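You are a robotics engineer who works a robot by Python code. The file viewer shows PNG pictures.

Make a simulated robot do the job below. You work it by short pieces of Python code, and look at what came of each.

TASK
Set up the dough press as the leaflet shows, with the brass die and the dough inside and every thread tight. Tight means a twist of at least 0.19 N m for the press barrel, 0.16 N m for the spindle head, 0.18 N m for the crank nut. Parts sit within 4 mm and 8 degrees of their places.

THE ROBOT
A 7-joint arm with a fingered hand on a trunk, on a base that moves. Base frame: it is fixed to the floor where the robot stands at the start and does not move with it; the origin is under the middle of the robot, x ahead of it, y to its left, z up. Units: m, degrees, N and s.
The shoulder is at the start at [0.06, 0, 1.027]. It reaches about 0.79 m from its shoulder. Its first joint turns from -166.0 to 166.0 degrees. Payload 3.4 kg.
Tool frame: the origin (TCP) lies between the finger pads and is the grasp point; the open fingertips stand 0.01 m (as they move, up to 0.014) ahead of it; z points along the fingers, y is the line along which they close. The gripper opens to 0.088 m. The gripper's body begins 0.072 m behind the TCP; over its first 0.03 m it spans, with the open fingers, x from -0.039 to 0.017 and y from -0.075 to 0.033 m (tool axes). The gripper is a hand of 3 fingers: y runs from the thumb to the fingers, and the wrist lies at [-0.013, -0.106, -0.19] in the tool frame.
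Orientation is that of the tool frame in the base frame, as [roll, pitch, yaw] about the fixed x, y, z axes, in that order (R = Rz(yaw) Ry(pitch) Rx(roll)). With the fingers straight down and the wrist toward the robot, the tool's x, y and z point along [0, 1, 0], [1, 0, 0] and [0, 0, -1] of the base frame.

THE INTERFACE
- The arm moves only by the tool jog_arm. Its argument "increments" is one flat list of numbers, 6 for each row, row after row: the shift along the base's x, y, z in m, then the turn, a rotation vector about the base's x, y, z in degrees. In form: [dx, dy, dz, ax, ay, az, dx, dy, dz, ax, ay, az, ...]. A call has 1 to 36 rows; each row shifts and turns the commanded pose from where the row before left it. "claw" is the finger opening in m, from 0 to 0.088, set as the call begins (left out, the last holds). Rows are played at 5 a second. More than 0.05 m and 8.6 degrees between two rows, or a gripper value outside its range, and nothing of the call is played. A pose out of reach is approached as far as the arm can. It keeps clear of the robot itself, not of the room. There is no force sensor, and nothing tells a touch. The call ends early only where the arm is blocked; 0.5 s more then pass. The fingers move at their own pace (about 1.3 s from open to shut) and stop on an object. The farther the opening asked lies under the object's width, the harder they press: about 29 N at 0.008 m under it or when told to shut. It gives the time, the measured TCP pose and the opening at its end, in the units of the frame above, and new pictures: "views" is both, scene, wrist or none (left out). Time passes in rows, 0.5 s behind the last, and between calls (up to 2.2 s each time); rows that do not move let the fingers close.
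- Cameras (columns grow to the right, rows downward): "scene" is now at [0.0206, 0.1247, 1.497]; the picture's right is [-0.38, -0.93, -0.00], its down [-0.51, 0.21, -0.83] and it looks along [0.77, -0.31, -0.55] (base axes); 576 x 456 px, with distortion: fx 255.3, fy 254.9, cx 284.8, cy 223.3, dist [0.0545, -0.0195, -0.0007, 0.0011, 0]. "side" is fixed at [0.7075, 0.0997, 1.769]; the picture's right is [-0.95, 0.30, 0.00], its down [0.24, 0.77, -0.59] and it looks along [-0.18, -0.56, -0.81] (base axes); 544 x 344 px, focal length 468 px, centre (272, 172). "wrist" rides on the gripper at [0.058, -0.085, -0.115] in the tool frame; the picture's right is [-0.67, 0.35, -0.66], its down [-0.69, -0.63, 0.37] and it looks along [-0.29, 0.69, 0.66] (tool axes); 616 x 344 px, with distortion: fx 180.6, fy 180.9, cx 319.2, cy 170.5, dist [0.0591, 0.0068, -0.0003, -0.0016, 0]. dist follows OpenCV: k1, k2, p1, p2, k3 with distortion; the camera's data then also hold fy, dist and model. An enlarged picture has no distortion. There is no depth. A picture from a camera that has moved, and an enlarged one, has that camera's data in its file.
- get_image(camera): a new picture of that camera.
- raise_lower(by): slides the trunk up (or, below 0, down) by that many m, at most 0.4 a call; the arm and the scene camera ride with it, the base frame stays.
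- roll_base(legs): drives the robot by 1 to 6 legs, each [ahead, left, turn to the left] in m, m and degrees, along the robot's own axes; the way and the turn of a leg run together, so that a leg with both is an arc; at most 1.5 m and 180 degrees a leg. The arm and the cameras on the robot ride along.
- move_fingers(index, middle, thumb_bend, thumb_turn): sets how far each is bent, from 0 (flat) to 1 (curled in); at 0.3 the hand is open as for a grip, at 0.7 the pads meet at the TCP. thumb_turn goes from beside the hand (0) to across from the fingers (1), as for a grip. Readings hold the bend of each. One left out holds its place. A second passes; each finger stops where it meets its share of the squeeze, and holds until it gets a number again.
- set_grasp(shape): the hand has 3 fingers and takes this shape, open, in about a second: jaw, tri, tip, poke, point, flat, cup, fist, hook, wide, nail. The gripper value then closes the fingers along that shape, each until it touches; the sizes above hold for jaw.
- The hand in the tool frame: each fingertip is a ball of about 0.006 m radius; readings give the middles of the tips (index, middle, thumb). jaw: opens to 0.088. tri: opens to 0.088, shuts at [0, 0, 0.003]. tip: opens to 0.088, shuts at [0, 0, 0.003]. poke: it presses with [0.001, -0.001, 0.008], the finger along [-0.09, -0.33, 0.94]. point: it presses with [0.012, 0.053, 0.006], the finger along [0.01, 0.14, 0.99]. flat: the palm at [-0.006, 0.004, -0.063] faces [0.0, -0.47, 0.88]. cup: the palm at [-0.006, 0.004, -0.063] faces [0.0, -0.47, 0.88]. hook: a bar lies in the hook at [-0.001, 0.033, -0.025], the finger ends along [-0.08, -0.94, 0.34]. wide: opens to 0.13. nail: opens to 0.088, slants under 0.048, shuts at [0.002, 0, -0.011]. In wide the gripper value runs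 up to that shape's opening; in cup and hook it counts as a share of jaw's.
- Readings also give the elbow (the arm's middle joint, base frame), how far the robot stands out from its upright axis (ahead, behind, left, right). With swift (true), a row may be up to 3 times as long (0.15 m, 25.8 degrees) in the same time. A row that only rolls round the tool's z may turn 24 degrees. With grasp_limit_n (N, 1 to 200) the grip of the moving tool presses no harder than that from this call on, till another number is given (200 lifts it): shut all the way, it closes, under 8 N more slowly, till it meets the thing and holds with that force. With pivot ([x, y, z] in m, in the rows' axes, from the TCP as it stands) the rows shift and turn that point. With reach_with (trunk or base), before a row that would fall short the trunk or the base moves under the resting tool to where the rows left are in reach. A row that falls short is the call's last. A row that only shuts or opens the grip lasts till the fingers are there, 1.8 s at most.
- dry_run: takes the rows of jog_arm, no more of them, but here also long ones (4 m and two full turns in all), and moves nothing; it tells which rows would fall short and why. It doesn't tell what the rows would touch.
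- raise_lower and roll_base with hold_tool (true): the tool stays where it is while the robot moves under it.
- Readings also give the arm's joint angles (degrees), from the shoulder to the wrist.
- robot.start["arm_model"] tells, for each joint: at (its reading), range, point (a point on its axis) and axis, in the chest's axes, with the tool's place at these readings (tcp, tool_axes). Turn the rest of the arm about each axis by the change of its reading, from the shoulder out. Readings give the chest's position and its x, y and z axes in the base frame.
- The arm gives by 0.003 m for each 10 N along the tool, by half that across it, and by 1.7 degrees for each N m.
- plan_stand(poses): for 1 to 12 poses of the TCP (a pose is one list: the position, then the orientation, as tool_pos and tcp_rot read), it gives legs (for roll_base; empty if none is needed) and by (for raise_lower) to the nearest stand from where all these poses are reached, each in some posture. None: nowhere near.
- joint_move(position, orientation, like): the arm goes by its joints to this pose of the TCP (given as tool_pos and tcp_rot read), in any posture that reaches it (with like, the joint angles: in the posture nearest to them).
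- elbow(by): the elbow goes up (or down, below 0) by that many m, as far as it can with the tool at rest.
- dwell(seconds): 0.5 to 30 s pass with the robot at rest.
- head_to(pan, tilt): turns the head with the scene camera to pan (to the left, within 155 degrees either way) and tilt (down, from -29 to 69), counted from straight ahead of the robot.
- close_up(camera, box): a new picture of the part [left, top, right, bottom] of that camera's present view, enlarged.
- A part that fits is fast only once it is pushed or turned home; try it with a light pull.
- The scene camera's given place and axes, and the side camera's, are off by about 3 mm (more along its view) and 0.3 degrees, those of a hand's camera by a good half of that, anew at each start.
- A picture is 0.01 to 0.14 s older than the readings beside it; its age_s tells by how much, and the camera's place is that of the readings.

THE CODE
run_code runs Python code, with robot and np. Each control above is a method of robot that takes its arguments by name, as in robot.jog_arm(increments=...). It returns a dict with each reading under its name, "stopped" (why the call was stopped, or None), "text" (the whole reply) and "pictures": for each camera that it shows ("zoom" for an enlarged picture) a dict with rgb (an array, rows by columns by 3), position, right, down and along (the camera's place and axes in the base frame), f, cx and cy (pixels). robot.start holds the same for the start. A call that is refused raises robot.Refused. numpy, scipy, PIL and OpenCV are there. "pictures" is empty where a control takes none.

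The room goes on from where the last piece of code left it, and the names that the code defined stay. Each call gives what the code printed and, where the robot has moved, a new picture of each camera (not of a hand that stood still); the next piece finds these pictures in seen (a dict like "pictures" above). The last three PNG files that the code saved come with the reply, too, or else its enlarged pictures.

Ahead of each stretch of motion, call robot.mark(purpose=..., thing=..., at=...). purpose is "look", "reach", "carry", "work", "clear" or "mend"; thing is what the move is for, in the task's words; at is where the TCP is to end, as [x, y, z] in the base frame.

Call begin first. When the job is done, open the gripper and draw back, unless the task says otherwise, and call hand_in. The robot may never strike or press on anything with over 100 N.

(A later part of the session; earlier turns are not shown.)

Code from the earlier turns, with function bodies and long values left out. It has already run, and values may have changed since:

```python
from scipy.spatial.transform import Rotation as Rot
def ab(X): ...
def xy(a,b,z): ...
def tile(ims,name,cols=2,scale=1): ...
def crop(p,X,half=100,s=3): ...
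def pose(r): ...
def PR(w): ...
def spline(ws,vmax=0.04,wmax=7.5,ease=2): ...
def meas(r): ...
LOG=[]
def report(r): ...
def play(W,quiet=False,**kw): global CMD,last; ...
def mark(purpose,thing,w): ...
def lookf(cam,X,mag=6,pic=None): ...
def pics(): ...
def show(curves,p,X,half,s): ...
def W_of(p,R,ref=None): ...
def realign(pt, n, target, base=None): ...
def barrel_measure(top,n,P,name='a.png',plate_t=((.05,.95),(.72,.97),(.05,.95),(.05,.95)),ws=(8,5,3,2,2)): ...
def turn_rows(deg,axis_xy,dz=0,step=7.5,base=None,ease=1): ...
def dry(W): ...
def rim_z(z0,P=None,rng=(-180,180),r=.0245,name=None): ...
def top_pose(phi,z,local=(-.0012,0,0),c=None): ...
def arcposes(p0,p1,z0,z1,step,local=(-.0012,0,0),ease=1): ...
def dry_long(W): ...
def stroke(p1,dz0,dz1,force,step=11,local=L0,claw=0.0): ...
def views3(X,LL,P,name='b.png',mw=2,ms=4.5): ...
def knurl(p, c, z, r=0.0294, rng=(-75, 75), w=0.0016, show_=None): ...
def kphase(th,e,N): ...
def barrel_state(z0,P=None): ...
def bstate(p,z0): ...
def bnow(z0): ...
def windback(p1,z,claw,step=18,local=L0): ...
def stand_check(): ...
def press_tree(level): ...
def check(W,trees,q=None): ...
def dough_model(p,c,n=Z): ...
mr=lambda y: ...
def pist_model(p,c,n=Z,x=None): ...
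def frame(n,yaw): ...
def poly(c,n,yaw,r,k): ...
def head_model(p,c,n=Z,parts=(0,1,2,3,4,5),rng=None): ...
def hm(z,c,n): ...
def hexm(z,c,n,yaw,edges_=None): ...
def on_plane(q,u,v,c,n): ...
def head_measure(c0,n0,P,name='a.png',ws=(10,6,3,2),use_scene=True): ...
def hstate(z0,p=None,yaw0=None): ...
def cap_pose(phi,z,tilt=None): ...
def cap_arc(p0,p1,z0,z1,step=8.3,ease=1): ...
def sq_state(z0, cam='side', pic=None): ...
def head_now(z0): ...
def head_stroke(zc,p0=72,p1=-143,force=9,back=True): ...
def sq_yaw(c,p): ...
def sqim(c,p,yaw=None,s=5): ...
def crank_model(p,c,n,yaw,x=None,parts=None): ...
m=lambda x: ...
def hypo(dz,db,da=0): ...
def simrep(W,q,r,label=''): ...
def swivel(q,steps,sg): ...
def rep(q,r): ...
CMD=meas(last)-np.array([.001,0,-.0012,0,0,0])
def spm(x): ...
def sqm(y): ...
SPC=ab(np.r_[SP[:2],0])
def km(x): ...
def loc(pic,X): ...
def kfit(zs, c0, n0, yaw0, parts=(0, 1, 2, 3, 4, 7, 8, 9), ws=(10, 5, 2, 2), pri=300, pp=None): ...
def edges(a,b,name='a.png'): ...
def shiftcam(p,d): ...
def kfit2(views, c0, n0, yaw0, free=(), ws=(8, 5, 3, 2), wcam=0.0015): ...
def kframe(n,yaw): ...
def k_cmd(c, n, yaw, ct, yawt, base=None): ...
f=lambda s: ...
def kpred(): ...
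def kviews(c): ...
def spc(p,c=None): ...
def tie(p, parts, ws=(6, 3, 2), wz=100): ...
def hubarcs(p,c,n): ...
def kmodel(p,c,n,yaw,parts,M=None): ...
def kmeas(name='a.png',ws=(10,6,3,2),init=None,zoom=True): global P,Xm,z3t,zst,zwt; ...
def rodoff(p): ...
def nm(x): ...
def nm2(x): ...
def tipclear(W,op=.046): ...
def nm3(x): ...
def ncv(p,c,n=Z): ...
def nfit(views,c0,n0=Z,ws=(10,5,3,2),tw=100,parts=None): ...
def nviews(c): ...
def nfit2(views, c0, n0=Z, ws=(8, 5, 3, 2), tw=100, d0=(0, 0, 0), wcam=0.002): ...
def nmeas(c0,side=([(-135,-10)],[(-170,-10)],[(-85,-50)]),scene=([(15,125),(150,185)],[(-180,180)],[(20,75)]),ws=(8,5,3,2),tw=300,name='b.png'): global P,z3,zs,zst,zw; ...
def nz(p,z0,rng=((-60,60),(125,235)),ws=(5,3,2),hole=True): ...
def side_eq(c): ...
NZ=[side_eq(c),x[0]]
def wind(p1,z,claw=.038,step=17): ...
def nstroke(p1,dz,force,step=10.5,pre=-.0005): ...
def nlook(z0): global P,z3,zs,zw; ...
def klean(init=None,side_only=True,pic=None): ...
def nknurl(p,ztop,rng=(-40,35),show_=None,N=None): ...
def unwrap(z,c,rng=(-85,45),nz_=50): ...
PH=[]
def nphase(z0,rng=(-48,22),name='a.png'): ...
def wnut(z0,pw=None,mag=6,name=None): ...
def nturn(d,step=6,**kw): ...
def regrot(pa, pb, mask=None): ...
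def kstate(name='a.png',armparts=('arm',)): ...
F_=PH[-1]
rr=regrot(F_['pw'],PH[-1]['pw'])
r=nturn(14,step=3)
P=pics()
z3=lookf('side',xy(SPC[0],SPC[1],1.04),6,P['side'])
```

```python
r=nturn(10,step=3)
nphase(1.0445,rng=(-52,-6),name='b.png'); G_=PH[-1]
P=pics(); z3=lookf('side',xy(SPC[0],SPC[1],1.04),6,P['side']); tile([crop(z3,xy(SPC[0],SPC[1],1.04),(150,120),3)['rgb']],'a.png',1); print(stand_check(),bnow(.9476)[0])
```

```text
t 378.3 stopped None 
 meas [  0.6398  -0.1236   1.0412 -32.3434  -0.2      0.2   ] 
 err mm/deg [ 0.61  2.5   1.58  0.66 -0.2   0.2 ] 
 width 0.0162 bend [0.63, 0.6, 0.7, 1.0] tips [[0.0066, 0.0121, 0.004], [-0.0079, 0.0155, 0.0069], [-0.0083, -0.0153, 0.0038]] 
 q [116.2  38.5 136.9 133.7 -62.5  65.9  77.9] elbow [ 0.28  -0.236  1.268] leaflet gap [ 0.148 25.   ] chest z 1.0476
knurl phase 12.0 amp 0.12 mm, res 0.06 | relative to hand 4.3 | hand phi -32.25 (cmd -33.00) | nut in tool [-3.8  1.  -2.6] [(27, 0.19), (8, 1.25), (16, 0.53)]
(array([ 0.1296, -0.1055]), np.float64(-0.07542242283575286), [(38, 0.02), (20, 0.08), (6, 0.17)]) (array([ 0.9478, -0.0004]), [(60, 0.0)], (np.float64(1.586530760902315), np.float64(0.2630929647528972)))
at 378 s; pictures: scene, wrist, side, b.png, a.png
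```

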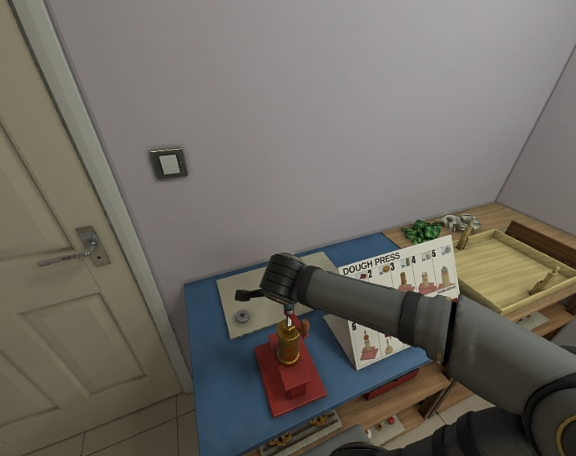

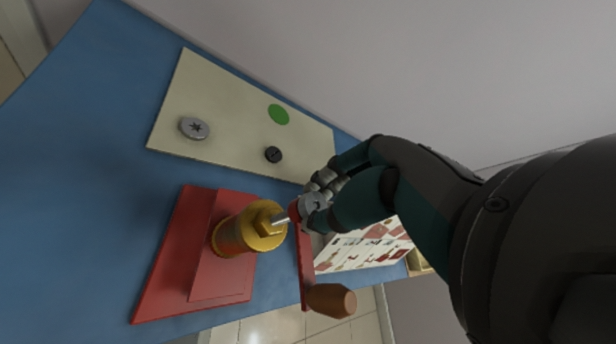

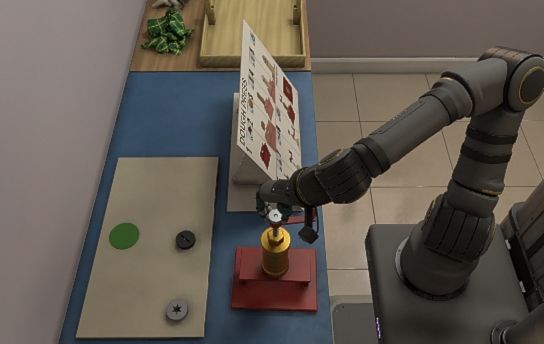

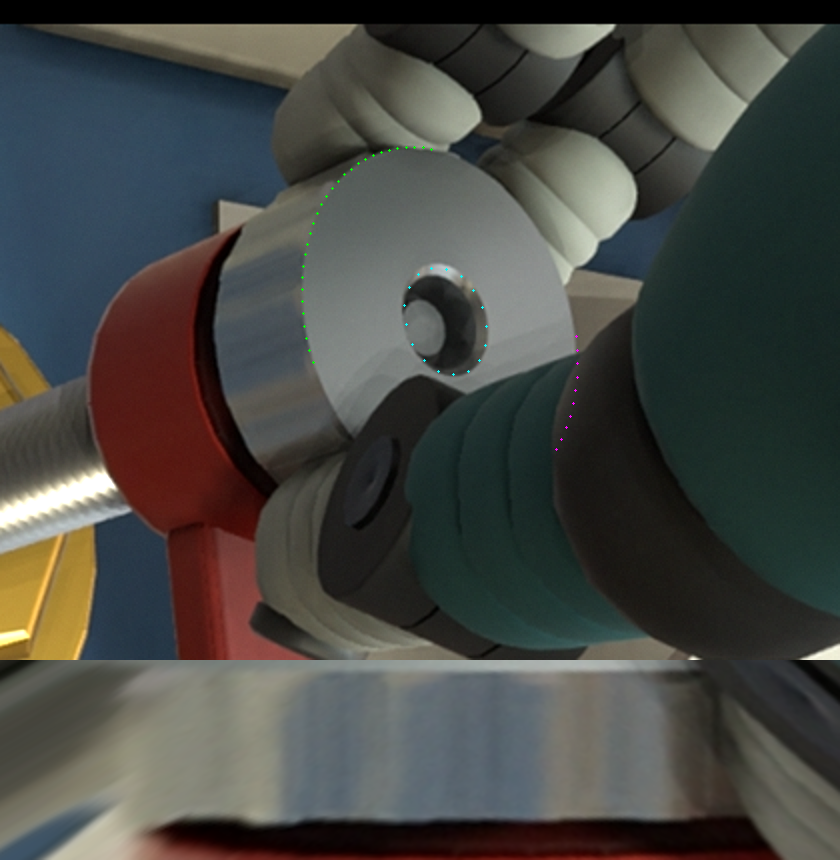

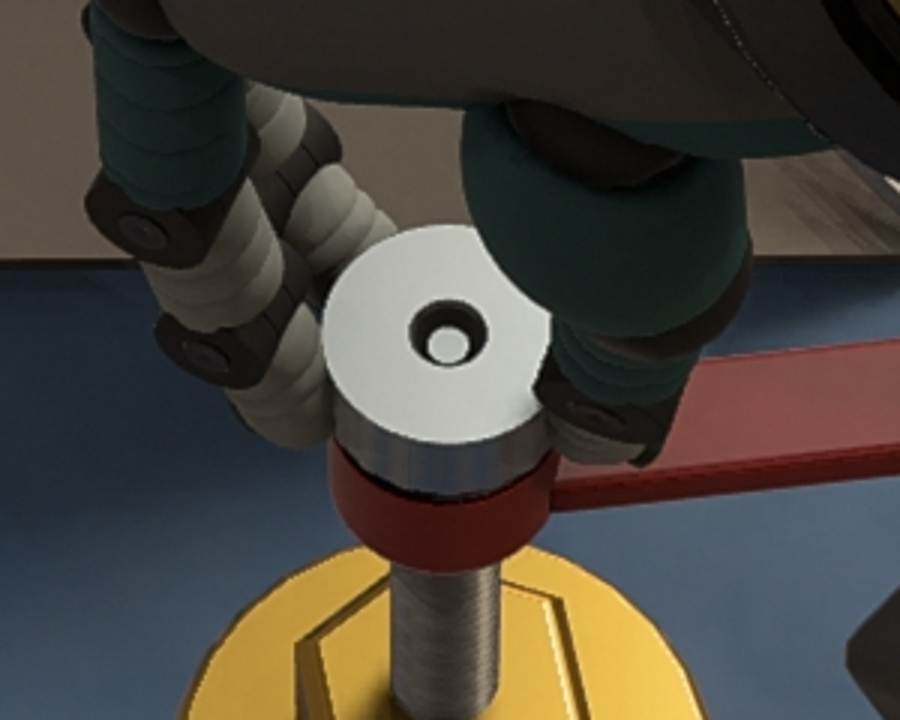

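```python
r=robot.move_fingers(thumb_turn=0.91); last=r; report(r)
nphase(1.0445,rng=(-52,-6),name='b.png'); H_=PH[-1]
rr=regrot(G_['pw'],H_['pw']); print('turn, shift',rr,'added twist N m',rr[0][2]/1.7)
P=pics(); z3=lookf('side',xy(SPC[0],SPC[1],1.04),6,P['side']); tile([crop(z3,xy(SPC[0],SPC[1],1.04),(150,120),3)['rgb']],'a.png',1)
```

```text
t 379.7 stopped None 
 meas [  0.6458  -0.128    1.0425 -32.7434   0.1     -0.1   ] 
 err mm/deg [ 6.6  -1.9   2.88  0.26  0.1  -0.1 ] 
 width 0.0003 bend [0.7, 0.69, 0.75, 0.94] tips [[0.0051, 0.0053, 0.0036], [-0.0089, 0.0066, 0.003], [0.014, 0.0016, -0.0022]] 
 q [116.2  38.3 136.5 133.3 -63.   65.6  77.9] elbow [ 0.28  -0.236  1.268] leaflet gap [ 0.145 25.   ] chest z 1.0475
knurl phase 14.8 amp 0.12 mm, res 0.25 | relative to hand 7.5 | hand phi -32.70 (cmd -33.00) | nut in tool [-2.3 -2.1 -1.3] [(13, 0.26), (3, 1.26), (5, 0.25)]
turn, shift (array([ 0.695, -0.348,  0.476]), array([-7.03, 14.28,  4.11]), 58) added twist N m 0.27999999999999997
at 380 s; pictures: scene, wrist, side, b.png, a.png
```

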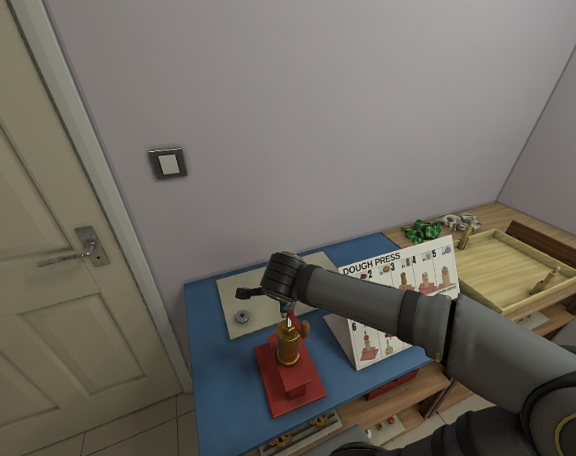

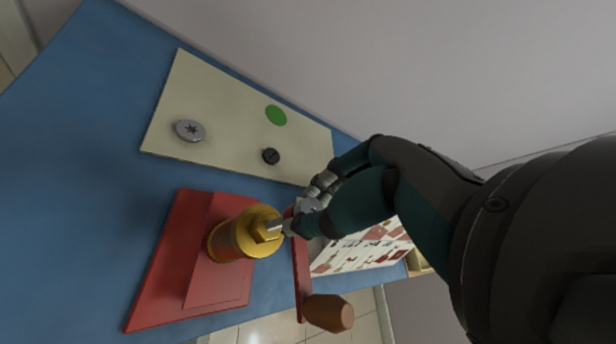

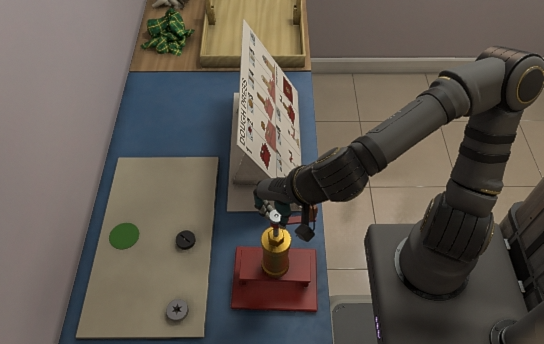

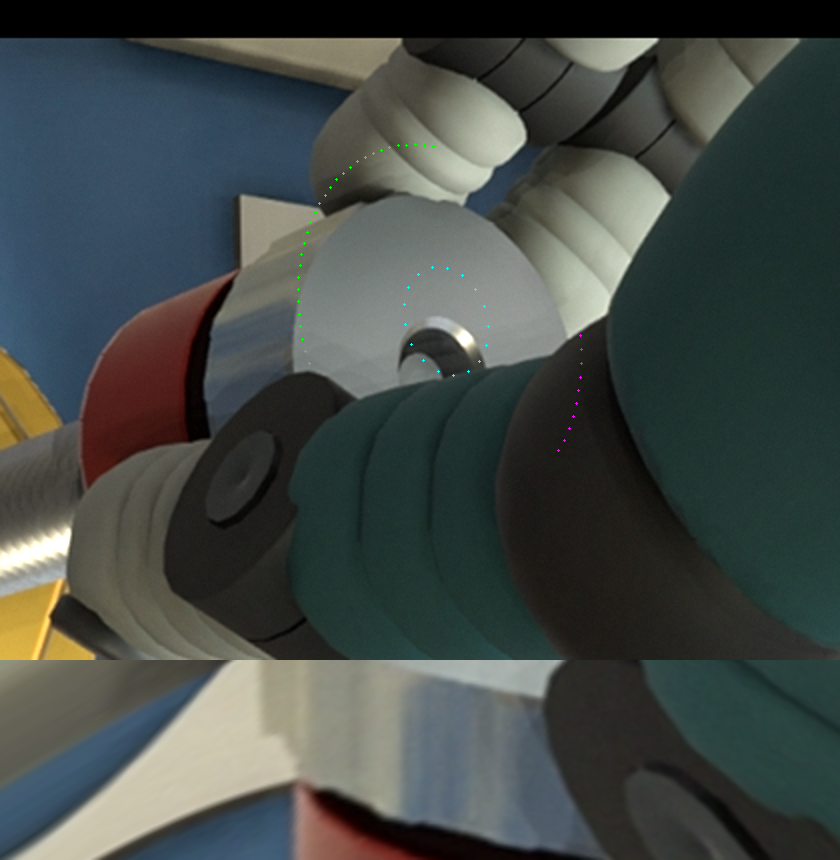

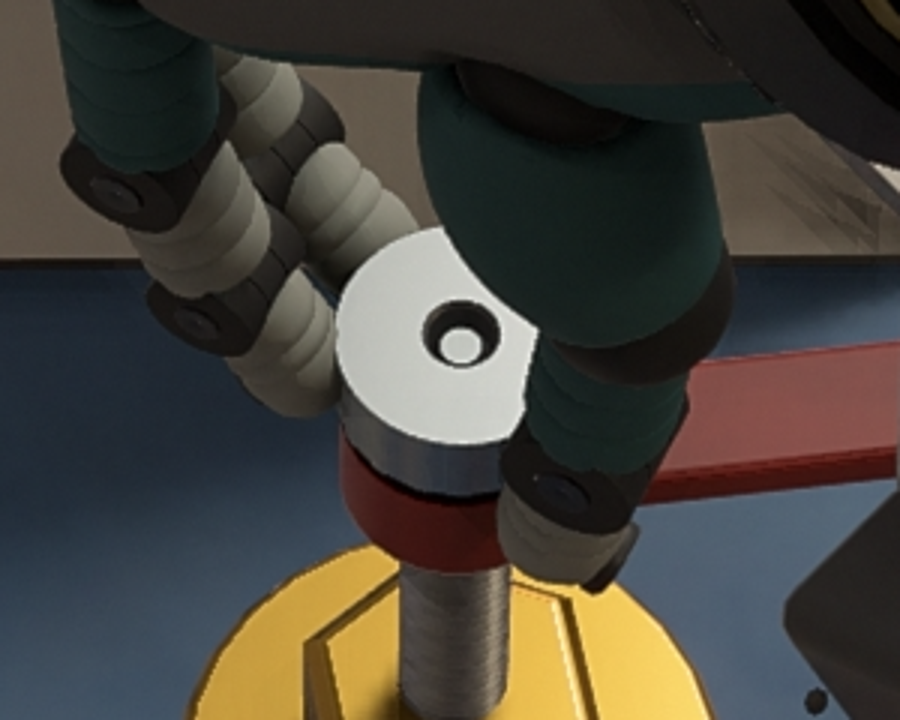

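```python
mark('mend','crank nut',CMD)
r=robot.move_fingers(index=0.53,middle=0.53,thumb_bend=0.52,thumb_turn=0.88); last=r; report(r)
nphase(1.0445,rng=(-52,-6),name='b.png'); I_=PH[-1]
rr=regrot(G_['pw'],I_['pw']); print('loaded (before the thumb step) -> free: turn, shift',rr,'twist N m',-rr[0][2]/1.7)
P=pics(); z3=lookf('side',xy(SPC[0],SPC[1],1.04),6,P['side']); x,info,cv=nz(z3,1.0450); print('nut side z, lateral',x.round(5),info); print(stand_check(),bnow(.9476)[0])
tile([crop(z3,xy(SPC[0],SPC[1],1.04),(150,120),3)['rgb']],'a.png',1)
```

```text
t 381.2 stopped None 
 meas [  0.6403  -0.126    1.0417 -32.7434  -0.1      0.2   ] 
 err mm/deg [ 1.07  0.03  2.08  0.26 -0.1   0.2 ] 
 width 0.0389 bend [0.53, 0.53, 0.52, 0.91] tips [[0.0047, 0.0255, 0.0031], [-0.01, 0.0243, 0.0029], [0.0138, -0.028, 0.0024]] 
 q [116.5  38.6 136.9 133.8 -62.8  66.   78. ] elbow [ 0.278 -0.238  1.269] leaflet gap [ 0.146 25.   ] chest z 1.0481
knurl phase 12.2 amp 0.15 mm, res 0.05 | relative to hand 4.9 | hand phi -32.71 (cmd -33.00) | nut in tool [ 0.5 -1.6 -3.7] [(28, 0.2), (6, 1.27), (17, 0.37)]
loaded (before the thumb step) -> free: turn, shift (array([-0.033, -0.084, -0.332]), array([-4.49,  1.97, -0.44]), 59) twist N m 0.19529411764705884
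nut side z, lateral [ 1.0452 -0.    ] [(20, 0.13), (16, 0.21), (18, 0.47)]
(array([ 0.1319, -0.1115]), np.float64(-0.08614185355846965), [(38, 0.04), (20, 0.08), (6, 0.25)]) (array([ 0.9477, -0.0005]), [(60, 0.01)], (np.float64(1.5487119633847715), np.float64(0.26534194753654744)))
at 381 s; pictures: scene, wrist, side, b.png, a.png
```

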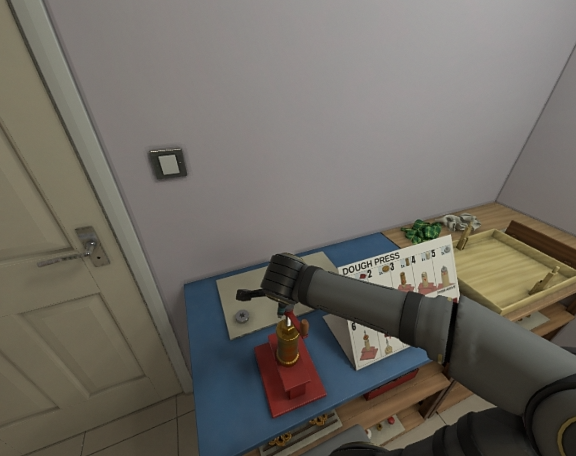

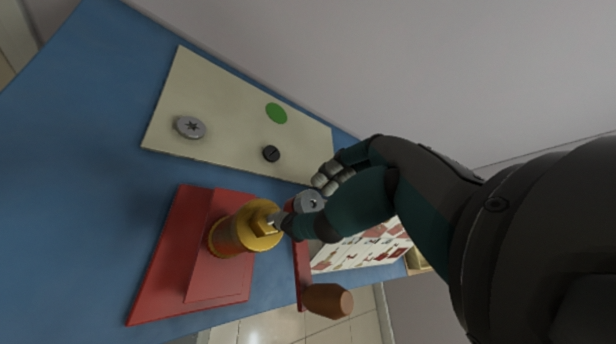

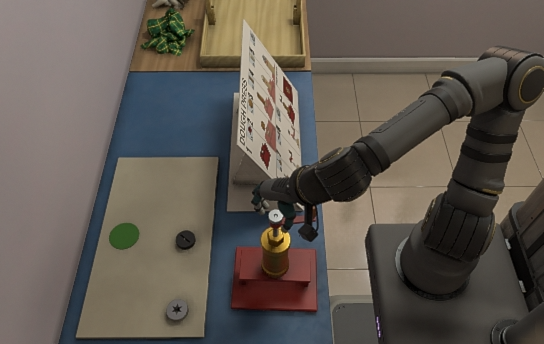

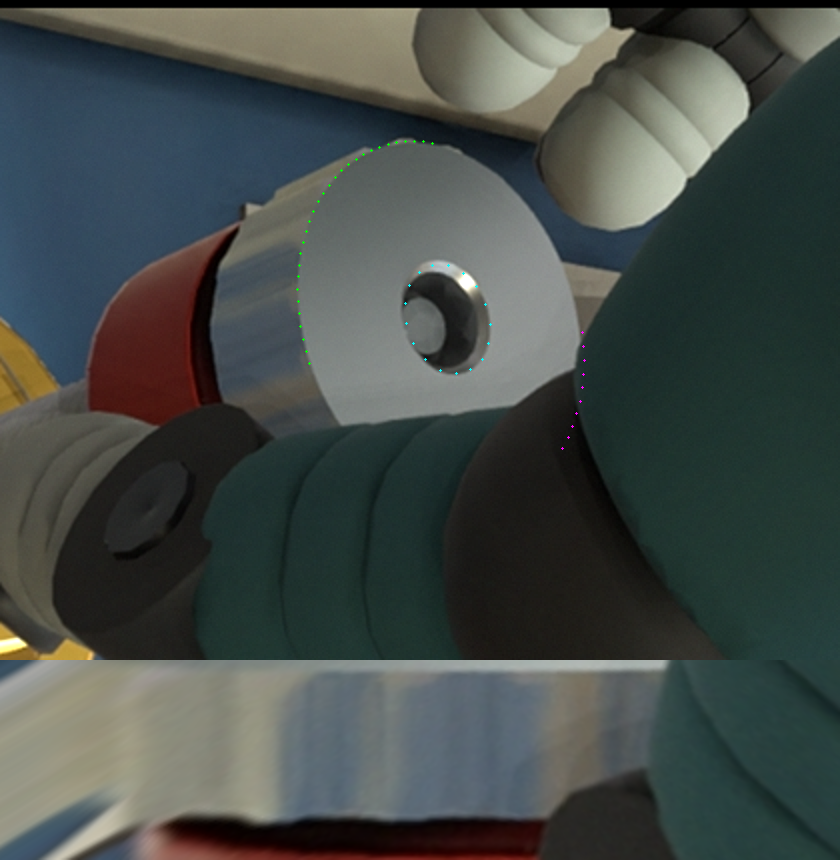

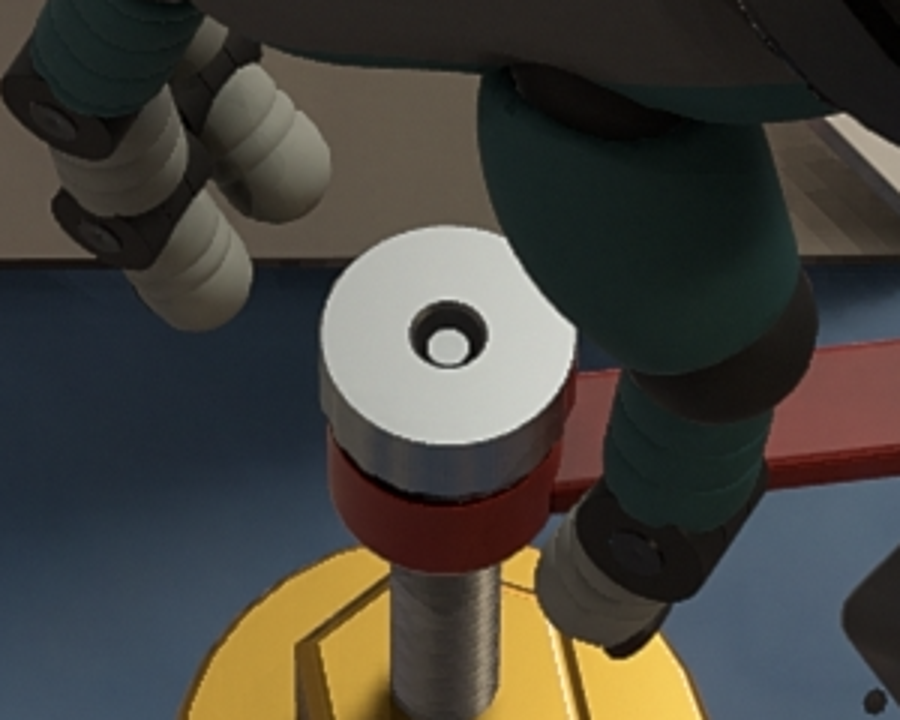

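```python
print('side z history',[round(float(z),5) for z in NZ])
for k in range(3):
    P=pics(); z3=lookf('side',xy(SPC[0],SPC[1],1.04),6,P['side'])
    for rng in (((-60,60),(125,235)),((-60,40),(185,260))):
        x,info,cv=nz(z3,1.0450,rng=rng); print(round(float(x[0]),5),round(float(x[1]),5),info)
tile([show(cv,z3,xy(SPC[0],SPC[1],1.035),(150,120),3)],'a.png',1)
for i,p in enumerate(PH): print(i,'cmd',round(p['cmd']),'phase',round(p['ph'],1),'cam twist',round(p['tool']-p['cmd'],2),'read twist',round((meas(p['r'])[3]-p['cmd']+180)%360-180,2),'J7',p['r']['joint angles'][6],'width',p['r']['width'])
```

```text
side z history [1.04917, 1.04825, 1.04733, 1.04663, 1.04597, 1.04524]
1.04525 1e-05 [(20, 0.21), (16, 0.29), (18, 0.49)]
1.04528 0.0 [(20, 0.05), (20, 0.22), (18, 0.48)]
1.04523 -1e-05 [(20, 0.09), (16, 0.21), (18, 0.51)]
1.04528 1e-05 [(20, 0.03), (20, 0.24), (18, 0.47)]
1.04524 0.0 [(20, 0.13), (15, 0.23), (18, 0.51)]
1.04526 2e-05 [(20, 0.03), (20, 0.23), (18, 0.52)]
0 cmd 115 phase 18.9 cam twist 0.45 read twist 0.46 J7 -73.0 width 0.0385
1 cmd 45 phase 4.6 cam twist 0.33 read twist 0.36 J7 -17.9 width 0.0176
2 cmd 45 phase 7.7 cam twist 0.33 read twist 0.36 J7 -17.9 width 0.0176
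3 cmd -85 phase 17.6 cam twist 0.08 read twist 0.06 J7 116.5 width 0.0158
4 cmd -100 phase 1.4 cam twist 0.18 read twist 0.16 J7 121.4 width 0.0157
5 cmd -150 phase 10.6 cam twist 0.33 read twist 0.36 J7 137.8 width 0.0158
6 cmd -178 phase 3.0 cam twist 0.37 read twist 0.46 J7 153.7 width 0.0158
7 cmd 115 phase 4.1 cam twist 0.15 read twist 0.16 J7 -73.2 width 0.0366
8 cmd 30 phase 18.1 cam twist 0.66 read twist 0.66 J7 -2.6 width 0.0178
9 cmd 30 phase 19.9 cam twist 0.66 read twist 0.66 J7 -2.6 width 0.0178
10 cmd 15 phase 6.0 cam twist 0.36 read twist 0.36 J7 14.6 width 0.0181
11 cmd -15 phase 2.1 cam twist 0.6 read twist 0.56 J7 52.0 width 0.0182
12 cmd -27 phase 6.8 cam twist 0.69 read twist 0.66 J7 68.4 width 0.0165
13 cmd -57 phase 15.3 cam twist 0.69 read twist 0.76 J7 100.2 width 0.0164
14 cmd -102 phase 10.1 cam twist 0.61 read twist 0.56 J7 122.1 width 0.0158
15 cmd -152 phase 3.7 cam twist 0.37 read twist 0.46 J7 137.5 width 0.0157
16 cmd -164 phase 10.9 cam twist 0.47 read twist 0.46 J7 143.6 width 0.0157
17 cmd -178 phase 15.0 cam twist 0.43 read twist 0.46 J7 152.6 width 0.0157
18 cmd -178 phase 14.4 cam twist 0.35 read twist 0.36 J7 152.8 width 0.038
19 cmd 115 phase 14.4 cam twist 0.58 read twist 0.36 J7 -74.1 width 0.0381
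20 cmd 85 phase 9.8 cam twist 0.61 read twist 0.66 J7 -53.4 width 0.0153
21 cmd 70 phase 18.8 cam twist 0.65 read twist 0.66 J7 -41.8 width 0.0152
22 cmd 58 phase 5.0 cam twist 0.63 read twist 0.56 J7 -30.8 width 0.0153
23 cmd 43 phase 18.1 cam twist 0.81 read twist 0.76 J7 -16.8 width 0.0153
24 cmd 33 phase 11.2 cam twist 0.82 read twist 0.76 J7 -6.9 width 0.0153
25 cmd 33 phase 12.2 cam twist 0.44 read twist 0.46 J7 -6.5 width 0.0382
26 cmd 17 phase 12.3 cam twist 0.61 read twist 0.56 J7 11.0 width 0.0136
27 cmd 17 phase 12.3 cam twist 0.49 read twist 0.46 J7 11.4 width 0.008
28 cmd 17 phase 12.6 cam twist 0.52 read twist 0.36 J7 11.3 width 0.0398
29 cmd 17 phase 12.3 cam twist 0.38 read twist 0.36 J7 11.2 width 0.0354
30 cmd 17 phase 12.8 cam twist 0.38 read twist 0.36 J7 11.2 width 0.016
31 cmd 5 phase 12.5 cam twist 0.48 read twist 0.46 J7 25.7 width 0.0162
32 cmd 5 phase 12.3 cam twist 0.34 read twist 0.36 J7 25.7 width 0.0363
33 cmd 5 phase 12.9 cam twist 0.42 read twist 0.36 J7 25.8 width 0.0142
34 cmd -9 phase 12.8 cam twist 0.55 read twist 0.46 J7 44.7 width 0.0151
35 cmd -23 phase 12.2 cam twist 0.8 read twist 0.76 J7 64.9 width 0.0155
36 cmd -33 phase 12.0 cam twist 0.75 read twist 0.66 J7 77.9 width 0.0162
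37 cmd -33 phase 14.8 cam twist 0.3 read twist 0.26 J7 77.9 width 0.0003
38 cmd -33 phase 12.2 cam twist 0.29 read twist 0.26 J7 78.0 width 0.0389
at 381 s; pictures: a.png
```

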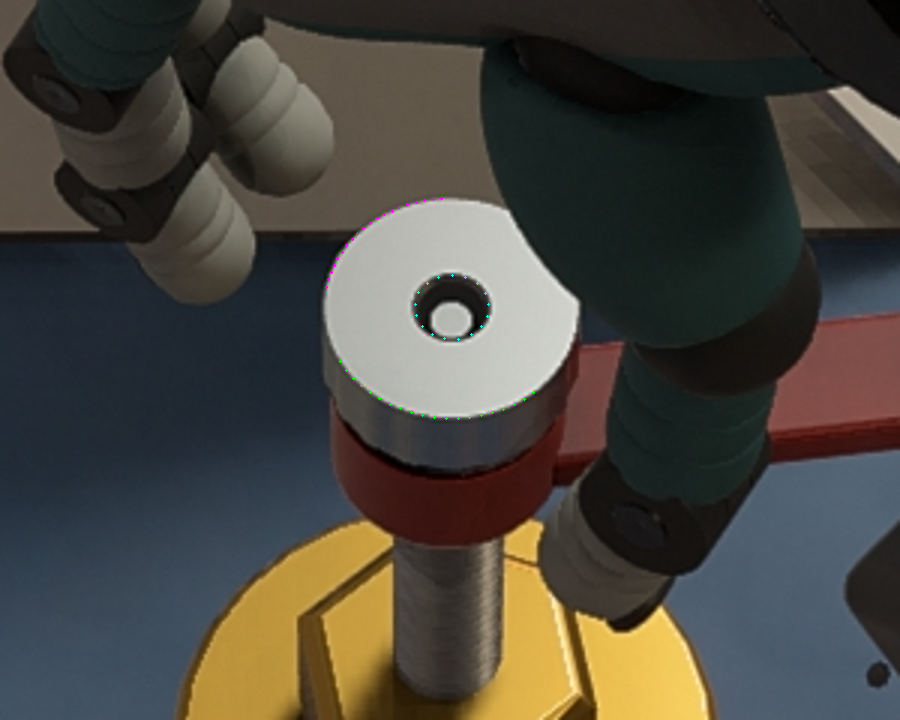

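```python
for i,(w,r) in enumerate(LOG[:58]):
    if abs(w[0]-.638)>.02 or abs(w[1]+.127)>.02: continue
    m=meas(r); p,R=PR(w); p2,R2=pose(r); e=ab(Rot.from_matrix(R2@R.T).as_rotvec(degrees=True)); d=R.T@(p2-p)*1000
    print(i,'t',r['time'],'z %.3f phi %.0f tilt %.0f'%(w[2],w[3],w[4]),'twist z %.2f'%e[2],'shift tool',d.round(1),'w',r['width'],'tips x',[round(t[0]*1000,1) for t in r['fingertips']],'z',[round(t[2]*1000,1) for t in r['fingertips']])
```

```text
3 t 14.5 z 0.885 phi -78 tilt 0 twist z -0.04 shift tool [ 1.  -0.  -0.6] w 0.0378 tips x [5.0, -9.8, 0.0] z [2.7, 3.6, 2.8]
4 t 16.4 z 0.853 phi -78 tilt 0 twist z -0.14 shift tool [ 1.1 -0.2 -2.6] w 0.0375 tips x [5.1, -9.8, -0.5] z [3.6, 2.4, 3.3]
5 t 17.6 z 0.854 phi -78 tilt 0 twist z -0.04 shift tool [ 0.7  0.5 -1.3] w 0.0608 tips x [5.1, -10.0, 0.4] z [2.8, 5.2, 1.6]
8 t 30.0 z 0.949 phi -9 tilt -58 twist z -0.06 shift tool [ 0.5  0.1 -1.9] w 0.0477 tips x [4.5, -8.9, 1.1] z [5.0, 3.4, 1.5]
9 t 31.8 z 0.935 phi -6 tilt -52 twist z -0.25 shift tool [ 0.2  1.3 -0.2] w 0.0477 tips x [4.7, -8.9, 1.1] z [5.2, 3.4, 1.5]
10 t 33.0 z 0.924 phi -8 tilt -52 twist z -0.25 shift tool [-1.8  1.2 -3. ] w 0.0477 tips x [4.0, -8.9, -0.3] z [5.3, 3.4, 2.0]
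11 t 36.4 z 0.924 phi -93 tilt -52 twist z 0.27 shift tool [-2.5  0.3  0.3] w 0.0466 tips x [4.6, -9.9, -0.6] z [5.6, 3.4, 2.1]
12 t 42.0 z 0.939 phi 100 tilt 0 twist z -0.04 shift tool [-1.   0.3 -1.6] w 0.0781 tips x [5.2, -8.5, 0.3] z [3.1, 3.7, 2.7]
13 t 49.2 z 0.935 phi -150 tilt 0 twist z -0.04 shift tool [-1.5 -1.5 -0.9] w 0.045 tips x [4.3, -9.7, -0.6] z [3.1, 2.6, 2.0]
14 t 54.4 z 0.938 phi 115 tilt 0 twist z 0.06 shift tool [-1.2 -0.8 -0.3] w 0.0751 tips x [4.6, -9.4, -0.5] z [3.0, 4.4, 3.1]
15 t 59.9 z 0.936 phi -20 tilt 0 twist z -0.14 shift tool [ 0.7 -0.8 -1.2] w 0.0458 tips x [4.8, -8.5, -0.8] z [2.8, 2.9, 2.2]
16 t 63.2 z 0.935 phi -155 tilt 0 twist z 0.26 shift tool [-2.5 -1.3  0.4] w 0.0466 tips x [5.2, -9.3, -0.8] z [2.8, 2.7, 3.5]
17 t 68.5 z 0.937 phi 115 tilt 0 twist z -0.04 shift tool [-0.5 -0.4  0.9] w 0.0752 tips x [5.8, -8.8, 0.0] z [3.4, 3.9, 2.5]
18 t 73.9 z 0.935 phi -20 tilt 0 twist z 0.26 shift tool [ 1.2 -2.1  0.7] w 0.0464 tips x [5.1, -9.2, -0.4] z [2.9, 3.2, 3.2]
19 t 77.6 z 0.934 phi -150 tilt 0 twist z 0.26 shift tool [-1.  -2.4  1.6] w 0.0474 tips x [4.2, -8.8, 0.3] z [2.8, 3.3, 2.5]
20 t 82.0 z 0.936 phi 55 tilt 0 twist z 0.26 shift tool [-0.9  0.7  1.2] w 0.0749 tips x [5.0, -10.5, 0.0] z [4.0, 3.1, 2.3]
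21 t 86.6 z 0.936 phi -15 tilt 0 twist z 0.36 shift tool [-2.2 -1.5  1.9] w 0.0439 tips x [3.8, -9.6, -4.8] z [4.2, 2.8, 2.2]
22 t 88.6 z 0.936 phi -38 tilt 0 twist z 0.56 shift tool [-5.3 -1.   2.1] w 0.0382 tips x [4.0, -10.6, -8.1] z [3.5, 3.5, 1.1]
23 t 89.8 z 0.936 phi -52 tilt 0 twist z 0.46 shift tool [-5.   0.2  2.6] w 0.0357 tips x [5.1, -10.4, -13.7] z [2.9, 2.3, 0.3]
24 t 91.4 z 0.936 phi -52 tilt 0 twist z 0.16 shift tool [ 1.5 -0.5  1.1] w 0.0758 tips x [4.7, -8.6, 0.0] z [4.5, 3.1, 2.3]
28 t 104.0 z 1.014 phi -15 tilt 0 twist z -0.14 shift tool [-0.7  0.3  1.1] w 0.0349 tips x [5.1, -9.0, 0.4] z [3.6, 3.1, 3.1]
29 t 106.0 z 0.961 phi -15 tilt 0 twist z 0.36 shift tool [0.5 1.1 1.4] w 0.0337 tips x [5.1, -9.0, 0.5] z [3.6, 3.1, 2.9]
30 t 107.4 z 0.961 phi -15 tilt 0 twist z 0.36 shift tool [0.5 1.1 1.2] w 0.0484 tips x [5.2, -9.7, 0.2] z [2.9, 2.9, 2.6]
33 t 116.9 z 0.984 phi -15 tilt 0 twist z 0.06 shift tool [0.4 0.6 1. ] w 0.0043 tips x [6.1, -9.3, 0.5] z [4.0, 2.7, 3.4]
34 t 118.9 z 0.955 phi -15 tilt -2 twist z -0.02 shift tool [1.2 1.1 2. ] w 0.0042 tips x [6.1, -9.1, 0.5] z [4.0, 4.3, 3.4]
35 t 120.5 z 0.956 phi -15 tilt -2 twist z -0.02 shift tool [1.1 1.6 1.9] w 0.0195 tips x [4.5, -8.7, 0.3] z [3.8, 3.1, 2.0]
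36 t 122.3 z 0.981 phi -15 tilt -2 twist z -0.02 shift tool [1.3 0.3 2.3] w 0.0195 tips x [4.5, -8.7, 0.3] z [3.8, 3.1, 2.0]
40 t 135.2 z 1.030 phi 4 tilt 10 twist z 0.17 shift tool [-0.5  1.3  2.2] w 0.0 tips x [3.6, -10.4, -4.0] z [0.7, 6.1, 1.8]
41 t 137.1 z 1.028 phi 5 tilt -0 twist z -0.04 shift tool [0.4 2.4 0.4] w 0.0 tips x [3.6, -10.7, -3.5] z [0.7, 5.6, 1.5]
42 t 140.3 z 1.016 phi 1 tilt -1 twist z -0.10 shift tool [-0.6 -0.6  0.1] w 0.0 tips x [4.2, -9.6, -4.9] z [-0.6, 6.3, 3.0]
43 t 144.6 z 1.014 phi -119 tilt -1 twist z 0.39 shift tool [-3.8 -3.2  0.2] w 0.0 tips x [3.0, -10.5, -7.4] z [-3.8, 3.6, 0.6]
44 t 149.3 z 1.007 phi -85 tilt 32 twist z 0.10 shift tool [-1.3  0.9  2.2] w 0.0827 tips x [4.9, -8.8, -0.2] z [3.1, 3.4, 2.0]
45 t 154.9 z 0.959 phi 72 tilt 32 twist z 0.25 shift tool [-2.4  0.1  2.6] w 0.0827 tips x [4.9, -8.8, -0.2] z [3.1, 3.4, 2.0]
46 t 161.4 z 0.958 phi -143 tilt 32 twist z 0.16 shift tool [-2.7 -1.4  3. ] w 0.0545 tips x [5.0, -10.9, -1.1] z [2.4, 1.2, 3.5]
47 t 168.5 z 0.959 phi 72 tilt 32 twist z 0.20 shift tool [-3.6  0.5  3.7] w 0.0804 tips x [4.4, -8.6, -0.5] z [4.0, 2.8, 2.3]
48 t 177.6 z 0.957 phi -143 tilt 32 twist z 0.22 shift tool [-3.3 -1.6  4.4] w 0.0587 tips x [4.8, -10.8, -1.3] z [5.0, 3.1, 1.8]
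49 t 186.2 z 0.956 phi 72 tilt 32 twist z 0.05 shift tool [-2.8  0.8  1. ] w 0.0775 tips x [4.4, -8.9, 0.6] z [3.0, 2.6, 2.5]
50 t 192.7 z 0.955 phi -36 tilt 32 twist z 0.14 shift tool [-1.2  0.1  0.9] w 0.053 tips x [5.4, -7.7, 0.4] z [4.3, 3.3, 2.0]
51 t 196.0 z 0.954 phi -143 tilt 32 twist z 0.16 shift tool [-1.3 -1.7  2.8] w 0.0554 tips x [4.5, -10.0, -0.9] z [4.5, 3.6, 3.4]
52 t 204.4 z 0.955 phi 72 tilt 32 twist z 0.26 shift tool [-3.7 -1.   3.1] w 0.0807 tips x [5.6, -8.8, 0.4] z [4.4, 3.1, 2.6]
53 t 211.6 z 0.954 phi -60 tilt 32 twist z 0.10 shift tool [-2.2 -1.5  2.5] w 0.0585 tips x [4.9, -10.9, -1.3] z [5.5, 2.5, 2.2]
54 t 214.9 z 0.953 phi -148 tilt 32 twist z 0.60 shift tool [-2.4 -3.5  3.2] w 0.0585 tips x [4.9, -9.7, -0.9] z [5.5, 2.7, 2.1]
55 t 221.1 z 0.954 phi -25 tilt 32 twist z 0.36 shift tool [-2.4  1.1  2.2] w 0.078 tips x [5.2, -10.0, -0.1] z [2.7, 3.5, 2.5]
56 t 224.6 z 0.954 phi -53 tilt 32 twist z 0.56 shift tool [-0.1  2.1  0.2] w 0.0413 tips x [6.1, -10.7, 8.7] z [3.2, 3.7, 1.7]
57 t 226.5 z 0.954 phi -53 tilt 32 twist z 0.11 shift tool [-0.8  0.9  2.5] w 0.0797 tips x [4.6, -9.2, 0.3] z [2.7, 3.0, 2.2]
at 381 s; pictures: none, as the robot has not moved
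```

```python
import inspect
print(CMD)
print(last['text'][:1500])
r1=robot.get_image(camera='scene'); r2=robot.get_image(camera='side'); r3=robot.get_image(camera='wrist')
from PIL import Image
Image.fromarray(r1['pictures']['scene']['rgb']).save('s1.png')
Image.fromarray(r2['pictures']['side']['rgb']).save('s2.png')
Image.fromarray(r3['pictures']['wrist']['rgb']).save('s3.png')
```

```text
[  0.6392  -0.1261   1.0396 -33.       0.       0.    ]
time: 381.2
tool_pos: [0.573, -0.3123, 1.0417]
tcp_rot: [-179.8, 0.1, 39.8]
width: 0.0389
shape: fingers
bend: [0.53, 0.53, 0.52, 0.91]
fingertips: [[0.0047, 0.0255, 0.0031], [-0.01, 0.0243, 0.0029], [0.0138, -0.028, 0.0024]]
joint angles: [116.5, 38.6, 136.9, 133.8, -62.8, 66.0, 78.0]
elbow: [0.1938, -0.3106, 1.2692]
trunk travel left (down, up): [-0.522, 0.068]
robot x, y, heading: [0.2192, -0.1725, -17.4]
stands out: [0.424, 0.27, 0.261, 0.277]
chest position: [0.219, -0.1731, 1.0481]
chest axes: [[0.9547, -0.2974, 0.0007], [0.2974, 0.9547, -0.0003], [-0.0005, 0.0005, 1.0]]
head pan, tilt: [-22.1, 33.5]
at 381 s; pictures: s1.png, s2.png, s3.png
```

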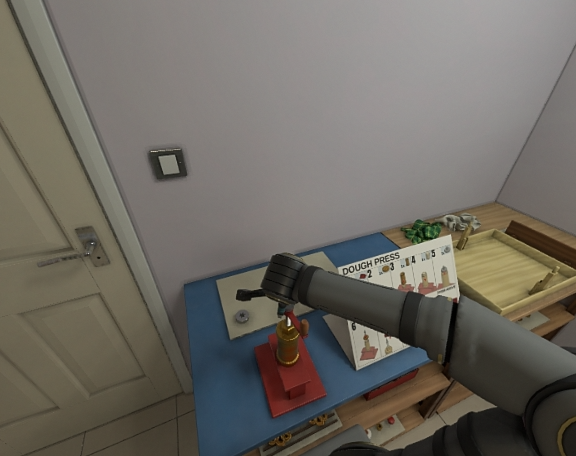

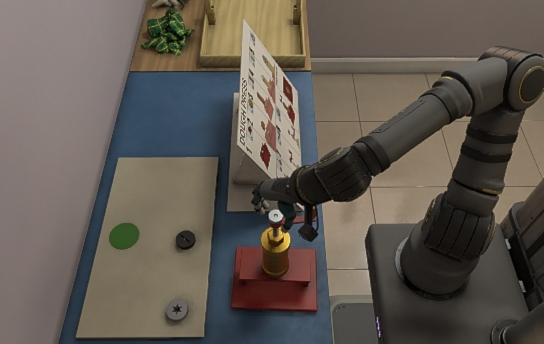

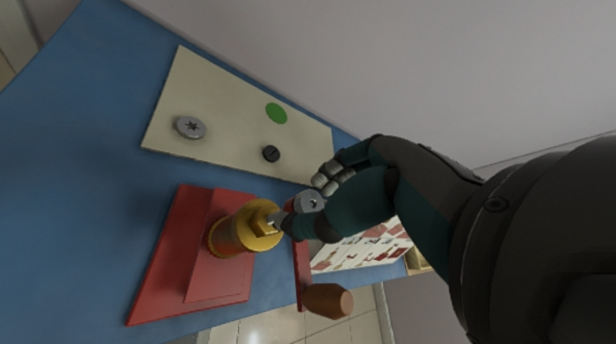

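```python
q=np.array(last['joint angles'])
for ws in ([[0.639,-0.126,1.075,-33,0,0],[0.632,-0.115,1.12,-31,0,0],[0.58,-0.03,1.19,-20,0,0]],
           [[0.639,-0.126,1.075,-33,0,0],[0.630,-0.122,1.12,-33,0,0],[0.56,-0.08,1.19,-30,0,0]],
           [[0.639,-0.126,1.075,-33,0,0],[0.630,-0.122,1.12,-33,0,0],[0.58,-0.06,1.20,-25,10,0]]):
    W=spline([CMD,*ws],0.04,7.5,2)
    print(np.round(W,3))
    simrep(W,q,last)
    print(tipclear(W,.04)); print(tipclear(W,.088))
    print(dry(W))
```

```text
[[  0.639  -0.126   1.051 -33.      0.      0.   ]
 [  0.639  -0.126   1.074 -33.      0.      0.   ]
 [  0.635  -0.12    1.108 -31.818   0.      0.   ]
 [  0.626  -0.105   1.138 -29.478   0.      0.   ]
 [  0.613  -0.084   1.162 -26.607   0.      0.   ]
 [  0.597  -0.058   1.179 -23.406   0.      0.   ]
 [  0.586  -0.04    1.187 -21.152   0.      0.   ]
 [  0.58   -0.03    1.19  -20.      0.      0.   ]]
 8 q [ 70.  53. 147. 112. -68. 113.  82.] err 0.0066 leaf (0.149, 27, 0) press (0.062, 21, 0) elbow [ 0.41 -0.27  1.23] margin [47. 65.  0. 14. 96.  2. 90.]
[0.011 0.022 0.051 0.078 0.105 0.124 0.137 0.143]
[0.028 0.031 0.05  0.08  0.105 0.126 0.139 0.144]
every row is in reach
[[  0.639  -0.126   1.052 -33.      0.      0.   ]
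 [  0.639  -0.126   1.078 -33.      0.      0.   ]
 [  0.631  -0.123   1.116 -33.      0.      0.   ]
 [  0.614  -0.113   1.148 -32.573   0.      0.   ]
 [  0.589  -0.098   1.173 -31.434   0.      0.   ]
 [  0.57   -0.086   1.185 -30.495   0.      0.   ]
 [  0.56   -0.08    1.19  -30.      0.      0.   ]]
 7 q [ 83.  55. 147. 116. -64. 115.  84.] err 0.0372 leaf (0.149, 27, 0) press (0.063, 21, 0) elbow [ 0.37 -0.29  1.22] margin [47. 62.  0. 14. 97.  0. 88.]
[0.011 0.026 0.055 0.082 0.103 0.114 0.119]
[0.028 0.032 0.054 0.085 0.108 0.115 0.119]
would fall short: row 6, 7 (row 6: joint 3, 6 at its end (1 is at the shoulder); short by 0.026 m and 1.0 degrees; another posture of the arm reaches the last pose; with reach_with the robot looks for a place from which the rows are in reach)
[[  0.639  -0.126   1.053 -33.      0.      0.   ]
 [  0.639  -0.126   1.079 -33.      0.      0.   ]
 [  0.631  -0.122   1.118 -33.      0.      0.   ]
 [  0.617  -0.11    1.152 -31.811   1.486   0.   ]
 [  0.6    -0.088   1.18  -28.813   5.234   0.   ]
 [  0.587  -0.07    1.194 -26.323   8.347   0.   ]
 [  0.58   -0.06    1.2   -25.     10.      0.   ]]
 7 q [ 78.  60. 147. 115. -67. 111.  85.] err 0.0402 leaf (0.149, 27, 0) press (0.063, 21, 0) elbow [ 0.38 -0.3   1.2 ] margin [47. 58.  0. 14. 97.  4. 87.]
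[0.011 0.026 0.056 0.087 0.114 0.129 0.136]
[0.028 0.032 0.056 0.09  0.12  0.132 0.138]
would fall short: row 5, 6, 7 (row 5: joint 3 at its end (1 is at the shoulder); short by 0.004 m and 1.0 degrees; another posture of the arm reaches the last pose; with reach_with the robot looks for a place from which the rows are in reach)
at 381 s; pictures: scene, wrist, side
```

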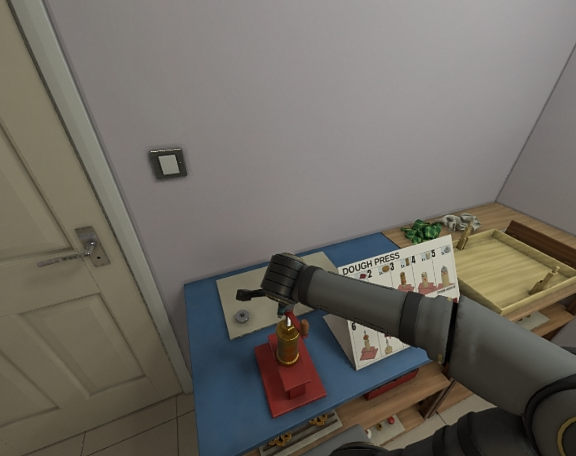

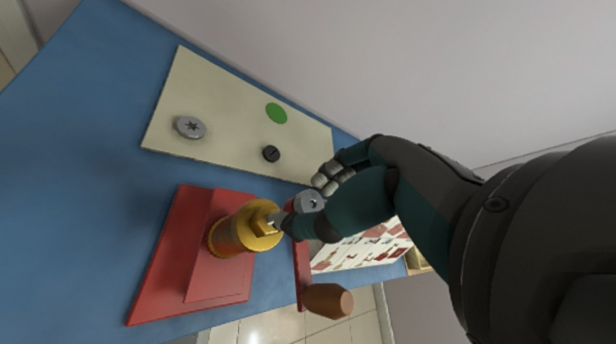

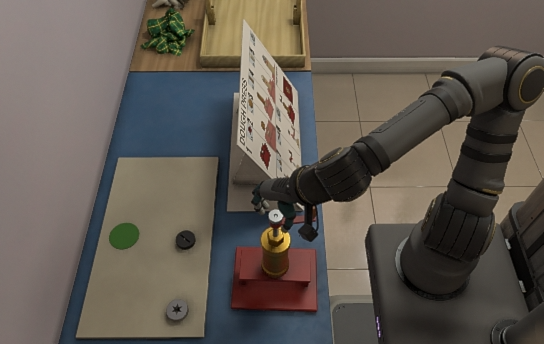

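```python
ws=[[0.639,-0.126,1.075,-33,0,0],[0.634,-0.112,1.12,-30,0,0],[0.60,0.0,1.18,-15,0,0]]
W=spline([CMD,*ws],0.04,7.5,2)
simrep(W,q,last); print(tipclear(W,.04),tipclear(W,.088)); d=dry(W); print(d)
if 'every row is in reach' in d:
    mark('clear','crank nut',ws[-1])
    r=play(W,claw=0.088)
    print(r['text'][:900])
```

```text
8 q [ 84.  41. 147. 111. -58.  95.  73.] err 0.0005 leaf (0.149, 27, 0) press (0.062, 21, 0) elbow [ 0.36 -0.24  1.26] margin [ 47.  76.   0.  14. 102.  20.  95.]
[0.011 0.024 0.055 0.083 0.109 0.135 0.152 0.16 ] [0.028 0.032 0.054 0.086 0.108 0.132 0.148 0.156]
every row is in reach
t 383.9 stopped None 
 meas [  0.6028  -0.0004   1.1805 -14.9434  -0.4     -0.1   ] 
 err mm/deg [ 2.78 -0.39  0.5   0.06 -0.4  -0.1 ] 
 width 0.0865 bend [0.31, 0.3, 0.33, 0.97] tips [[0.0044, 0.0494, 0.0033], [-0.0102, 0.0502, 0.003], [0.0004, -0.0497, 0.0007]] 
 q [ 86.5  38.9 147.  110.2 -56.6  92.9  71.5] elbow [ 0.349 -0.238  1.267] leaflet gap [ 0.326 27.   ] chest z 1.0482
time: 383.9
tool_pos: [0.5749, -0.1812, 1.1805]
tcp_rot: [179.9, 0.4, 57.6]
width: 0.0865
shape: jaw
bend: [0.31, 0.3, 0.33, 0.97]
fingertips: [[0.0044, 0.0494, 0.0033], [-0.0102, 0.0502, 0.003], [0.0004, -0.0497, 0.0007]]
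joint angles: [86.5, 38.9, 147.0, 110.2, -56.6, 92.9, 71.5]
elbow: [0.2612, -0.3312, 1.2668]
joints allow a turn about the tool's z of: [70.0, -150.0]
trunk travel left (down, up): [-0.522, 0.068]
robot x, y, heading: [0.2193, -0.1725, -17.4]
stands out: [0.403, 0.27, 0.261, 0.277]
chest position: [0.2191, -0.173, 1.0482]
chest axes: [[0.9547, -0.2974, 0.0006], [0.2974, 0.9547, -0.0004], [-0.0004, 0.0006, 1.0]]
head pan, tilt: [-22.1, 33.5]
at 384 s; pictures: scene, wrist, side
```

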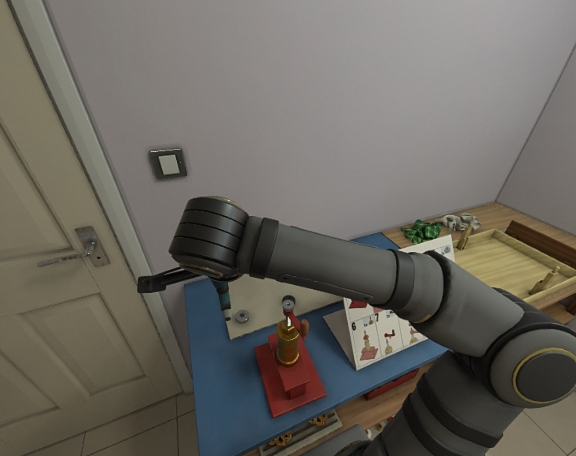

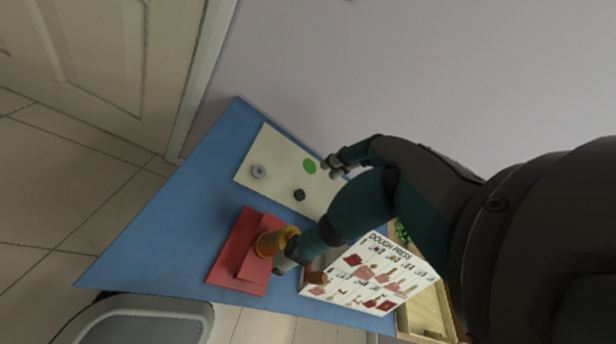

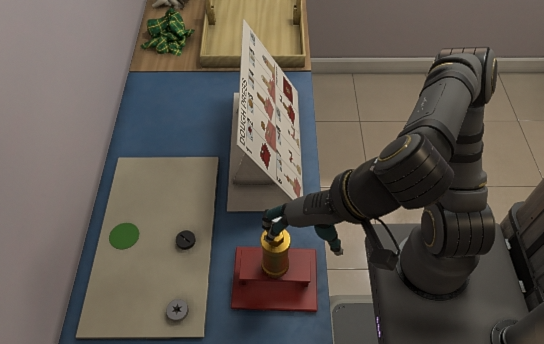

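```python
P=pics()
s=lookf('scene',xy(SPC[0]-.015,SPC[1],0.99),5,P['scene'])
Image.fromarray(s['rgb']).save('f1.png')
z=robot.close_up(camera='scene',box=[240,280,440,420])['pictures']['zoom']
Image.fromarray(z['rgb']).save('f2.png')
z=robot.close_up(camera='wrist',box=[200,190,450,340])['pictures']['zoom']
Image.fromarray(z['rgb']).save('f3.png')
try: print('barrel',bnow(.9476)[0])
except Exception as e: print(e)
try: print('stand',stand_check())
except Exception as e: print(e)
```

```text
barrel (array([ 0.9477, -0.0005]), [(60, 0.0)], (np.float64(1.5447532939364437), np.float64(0.2675350131217027)))
stand (array([ 0.0749, -0.103 ]), np.float64(-0.07145790594116977), [(38, 0.04), (20, 0.25), (7, 0.25)])
at 384 s; pictures: f1.png, f2.png, f3.png
```

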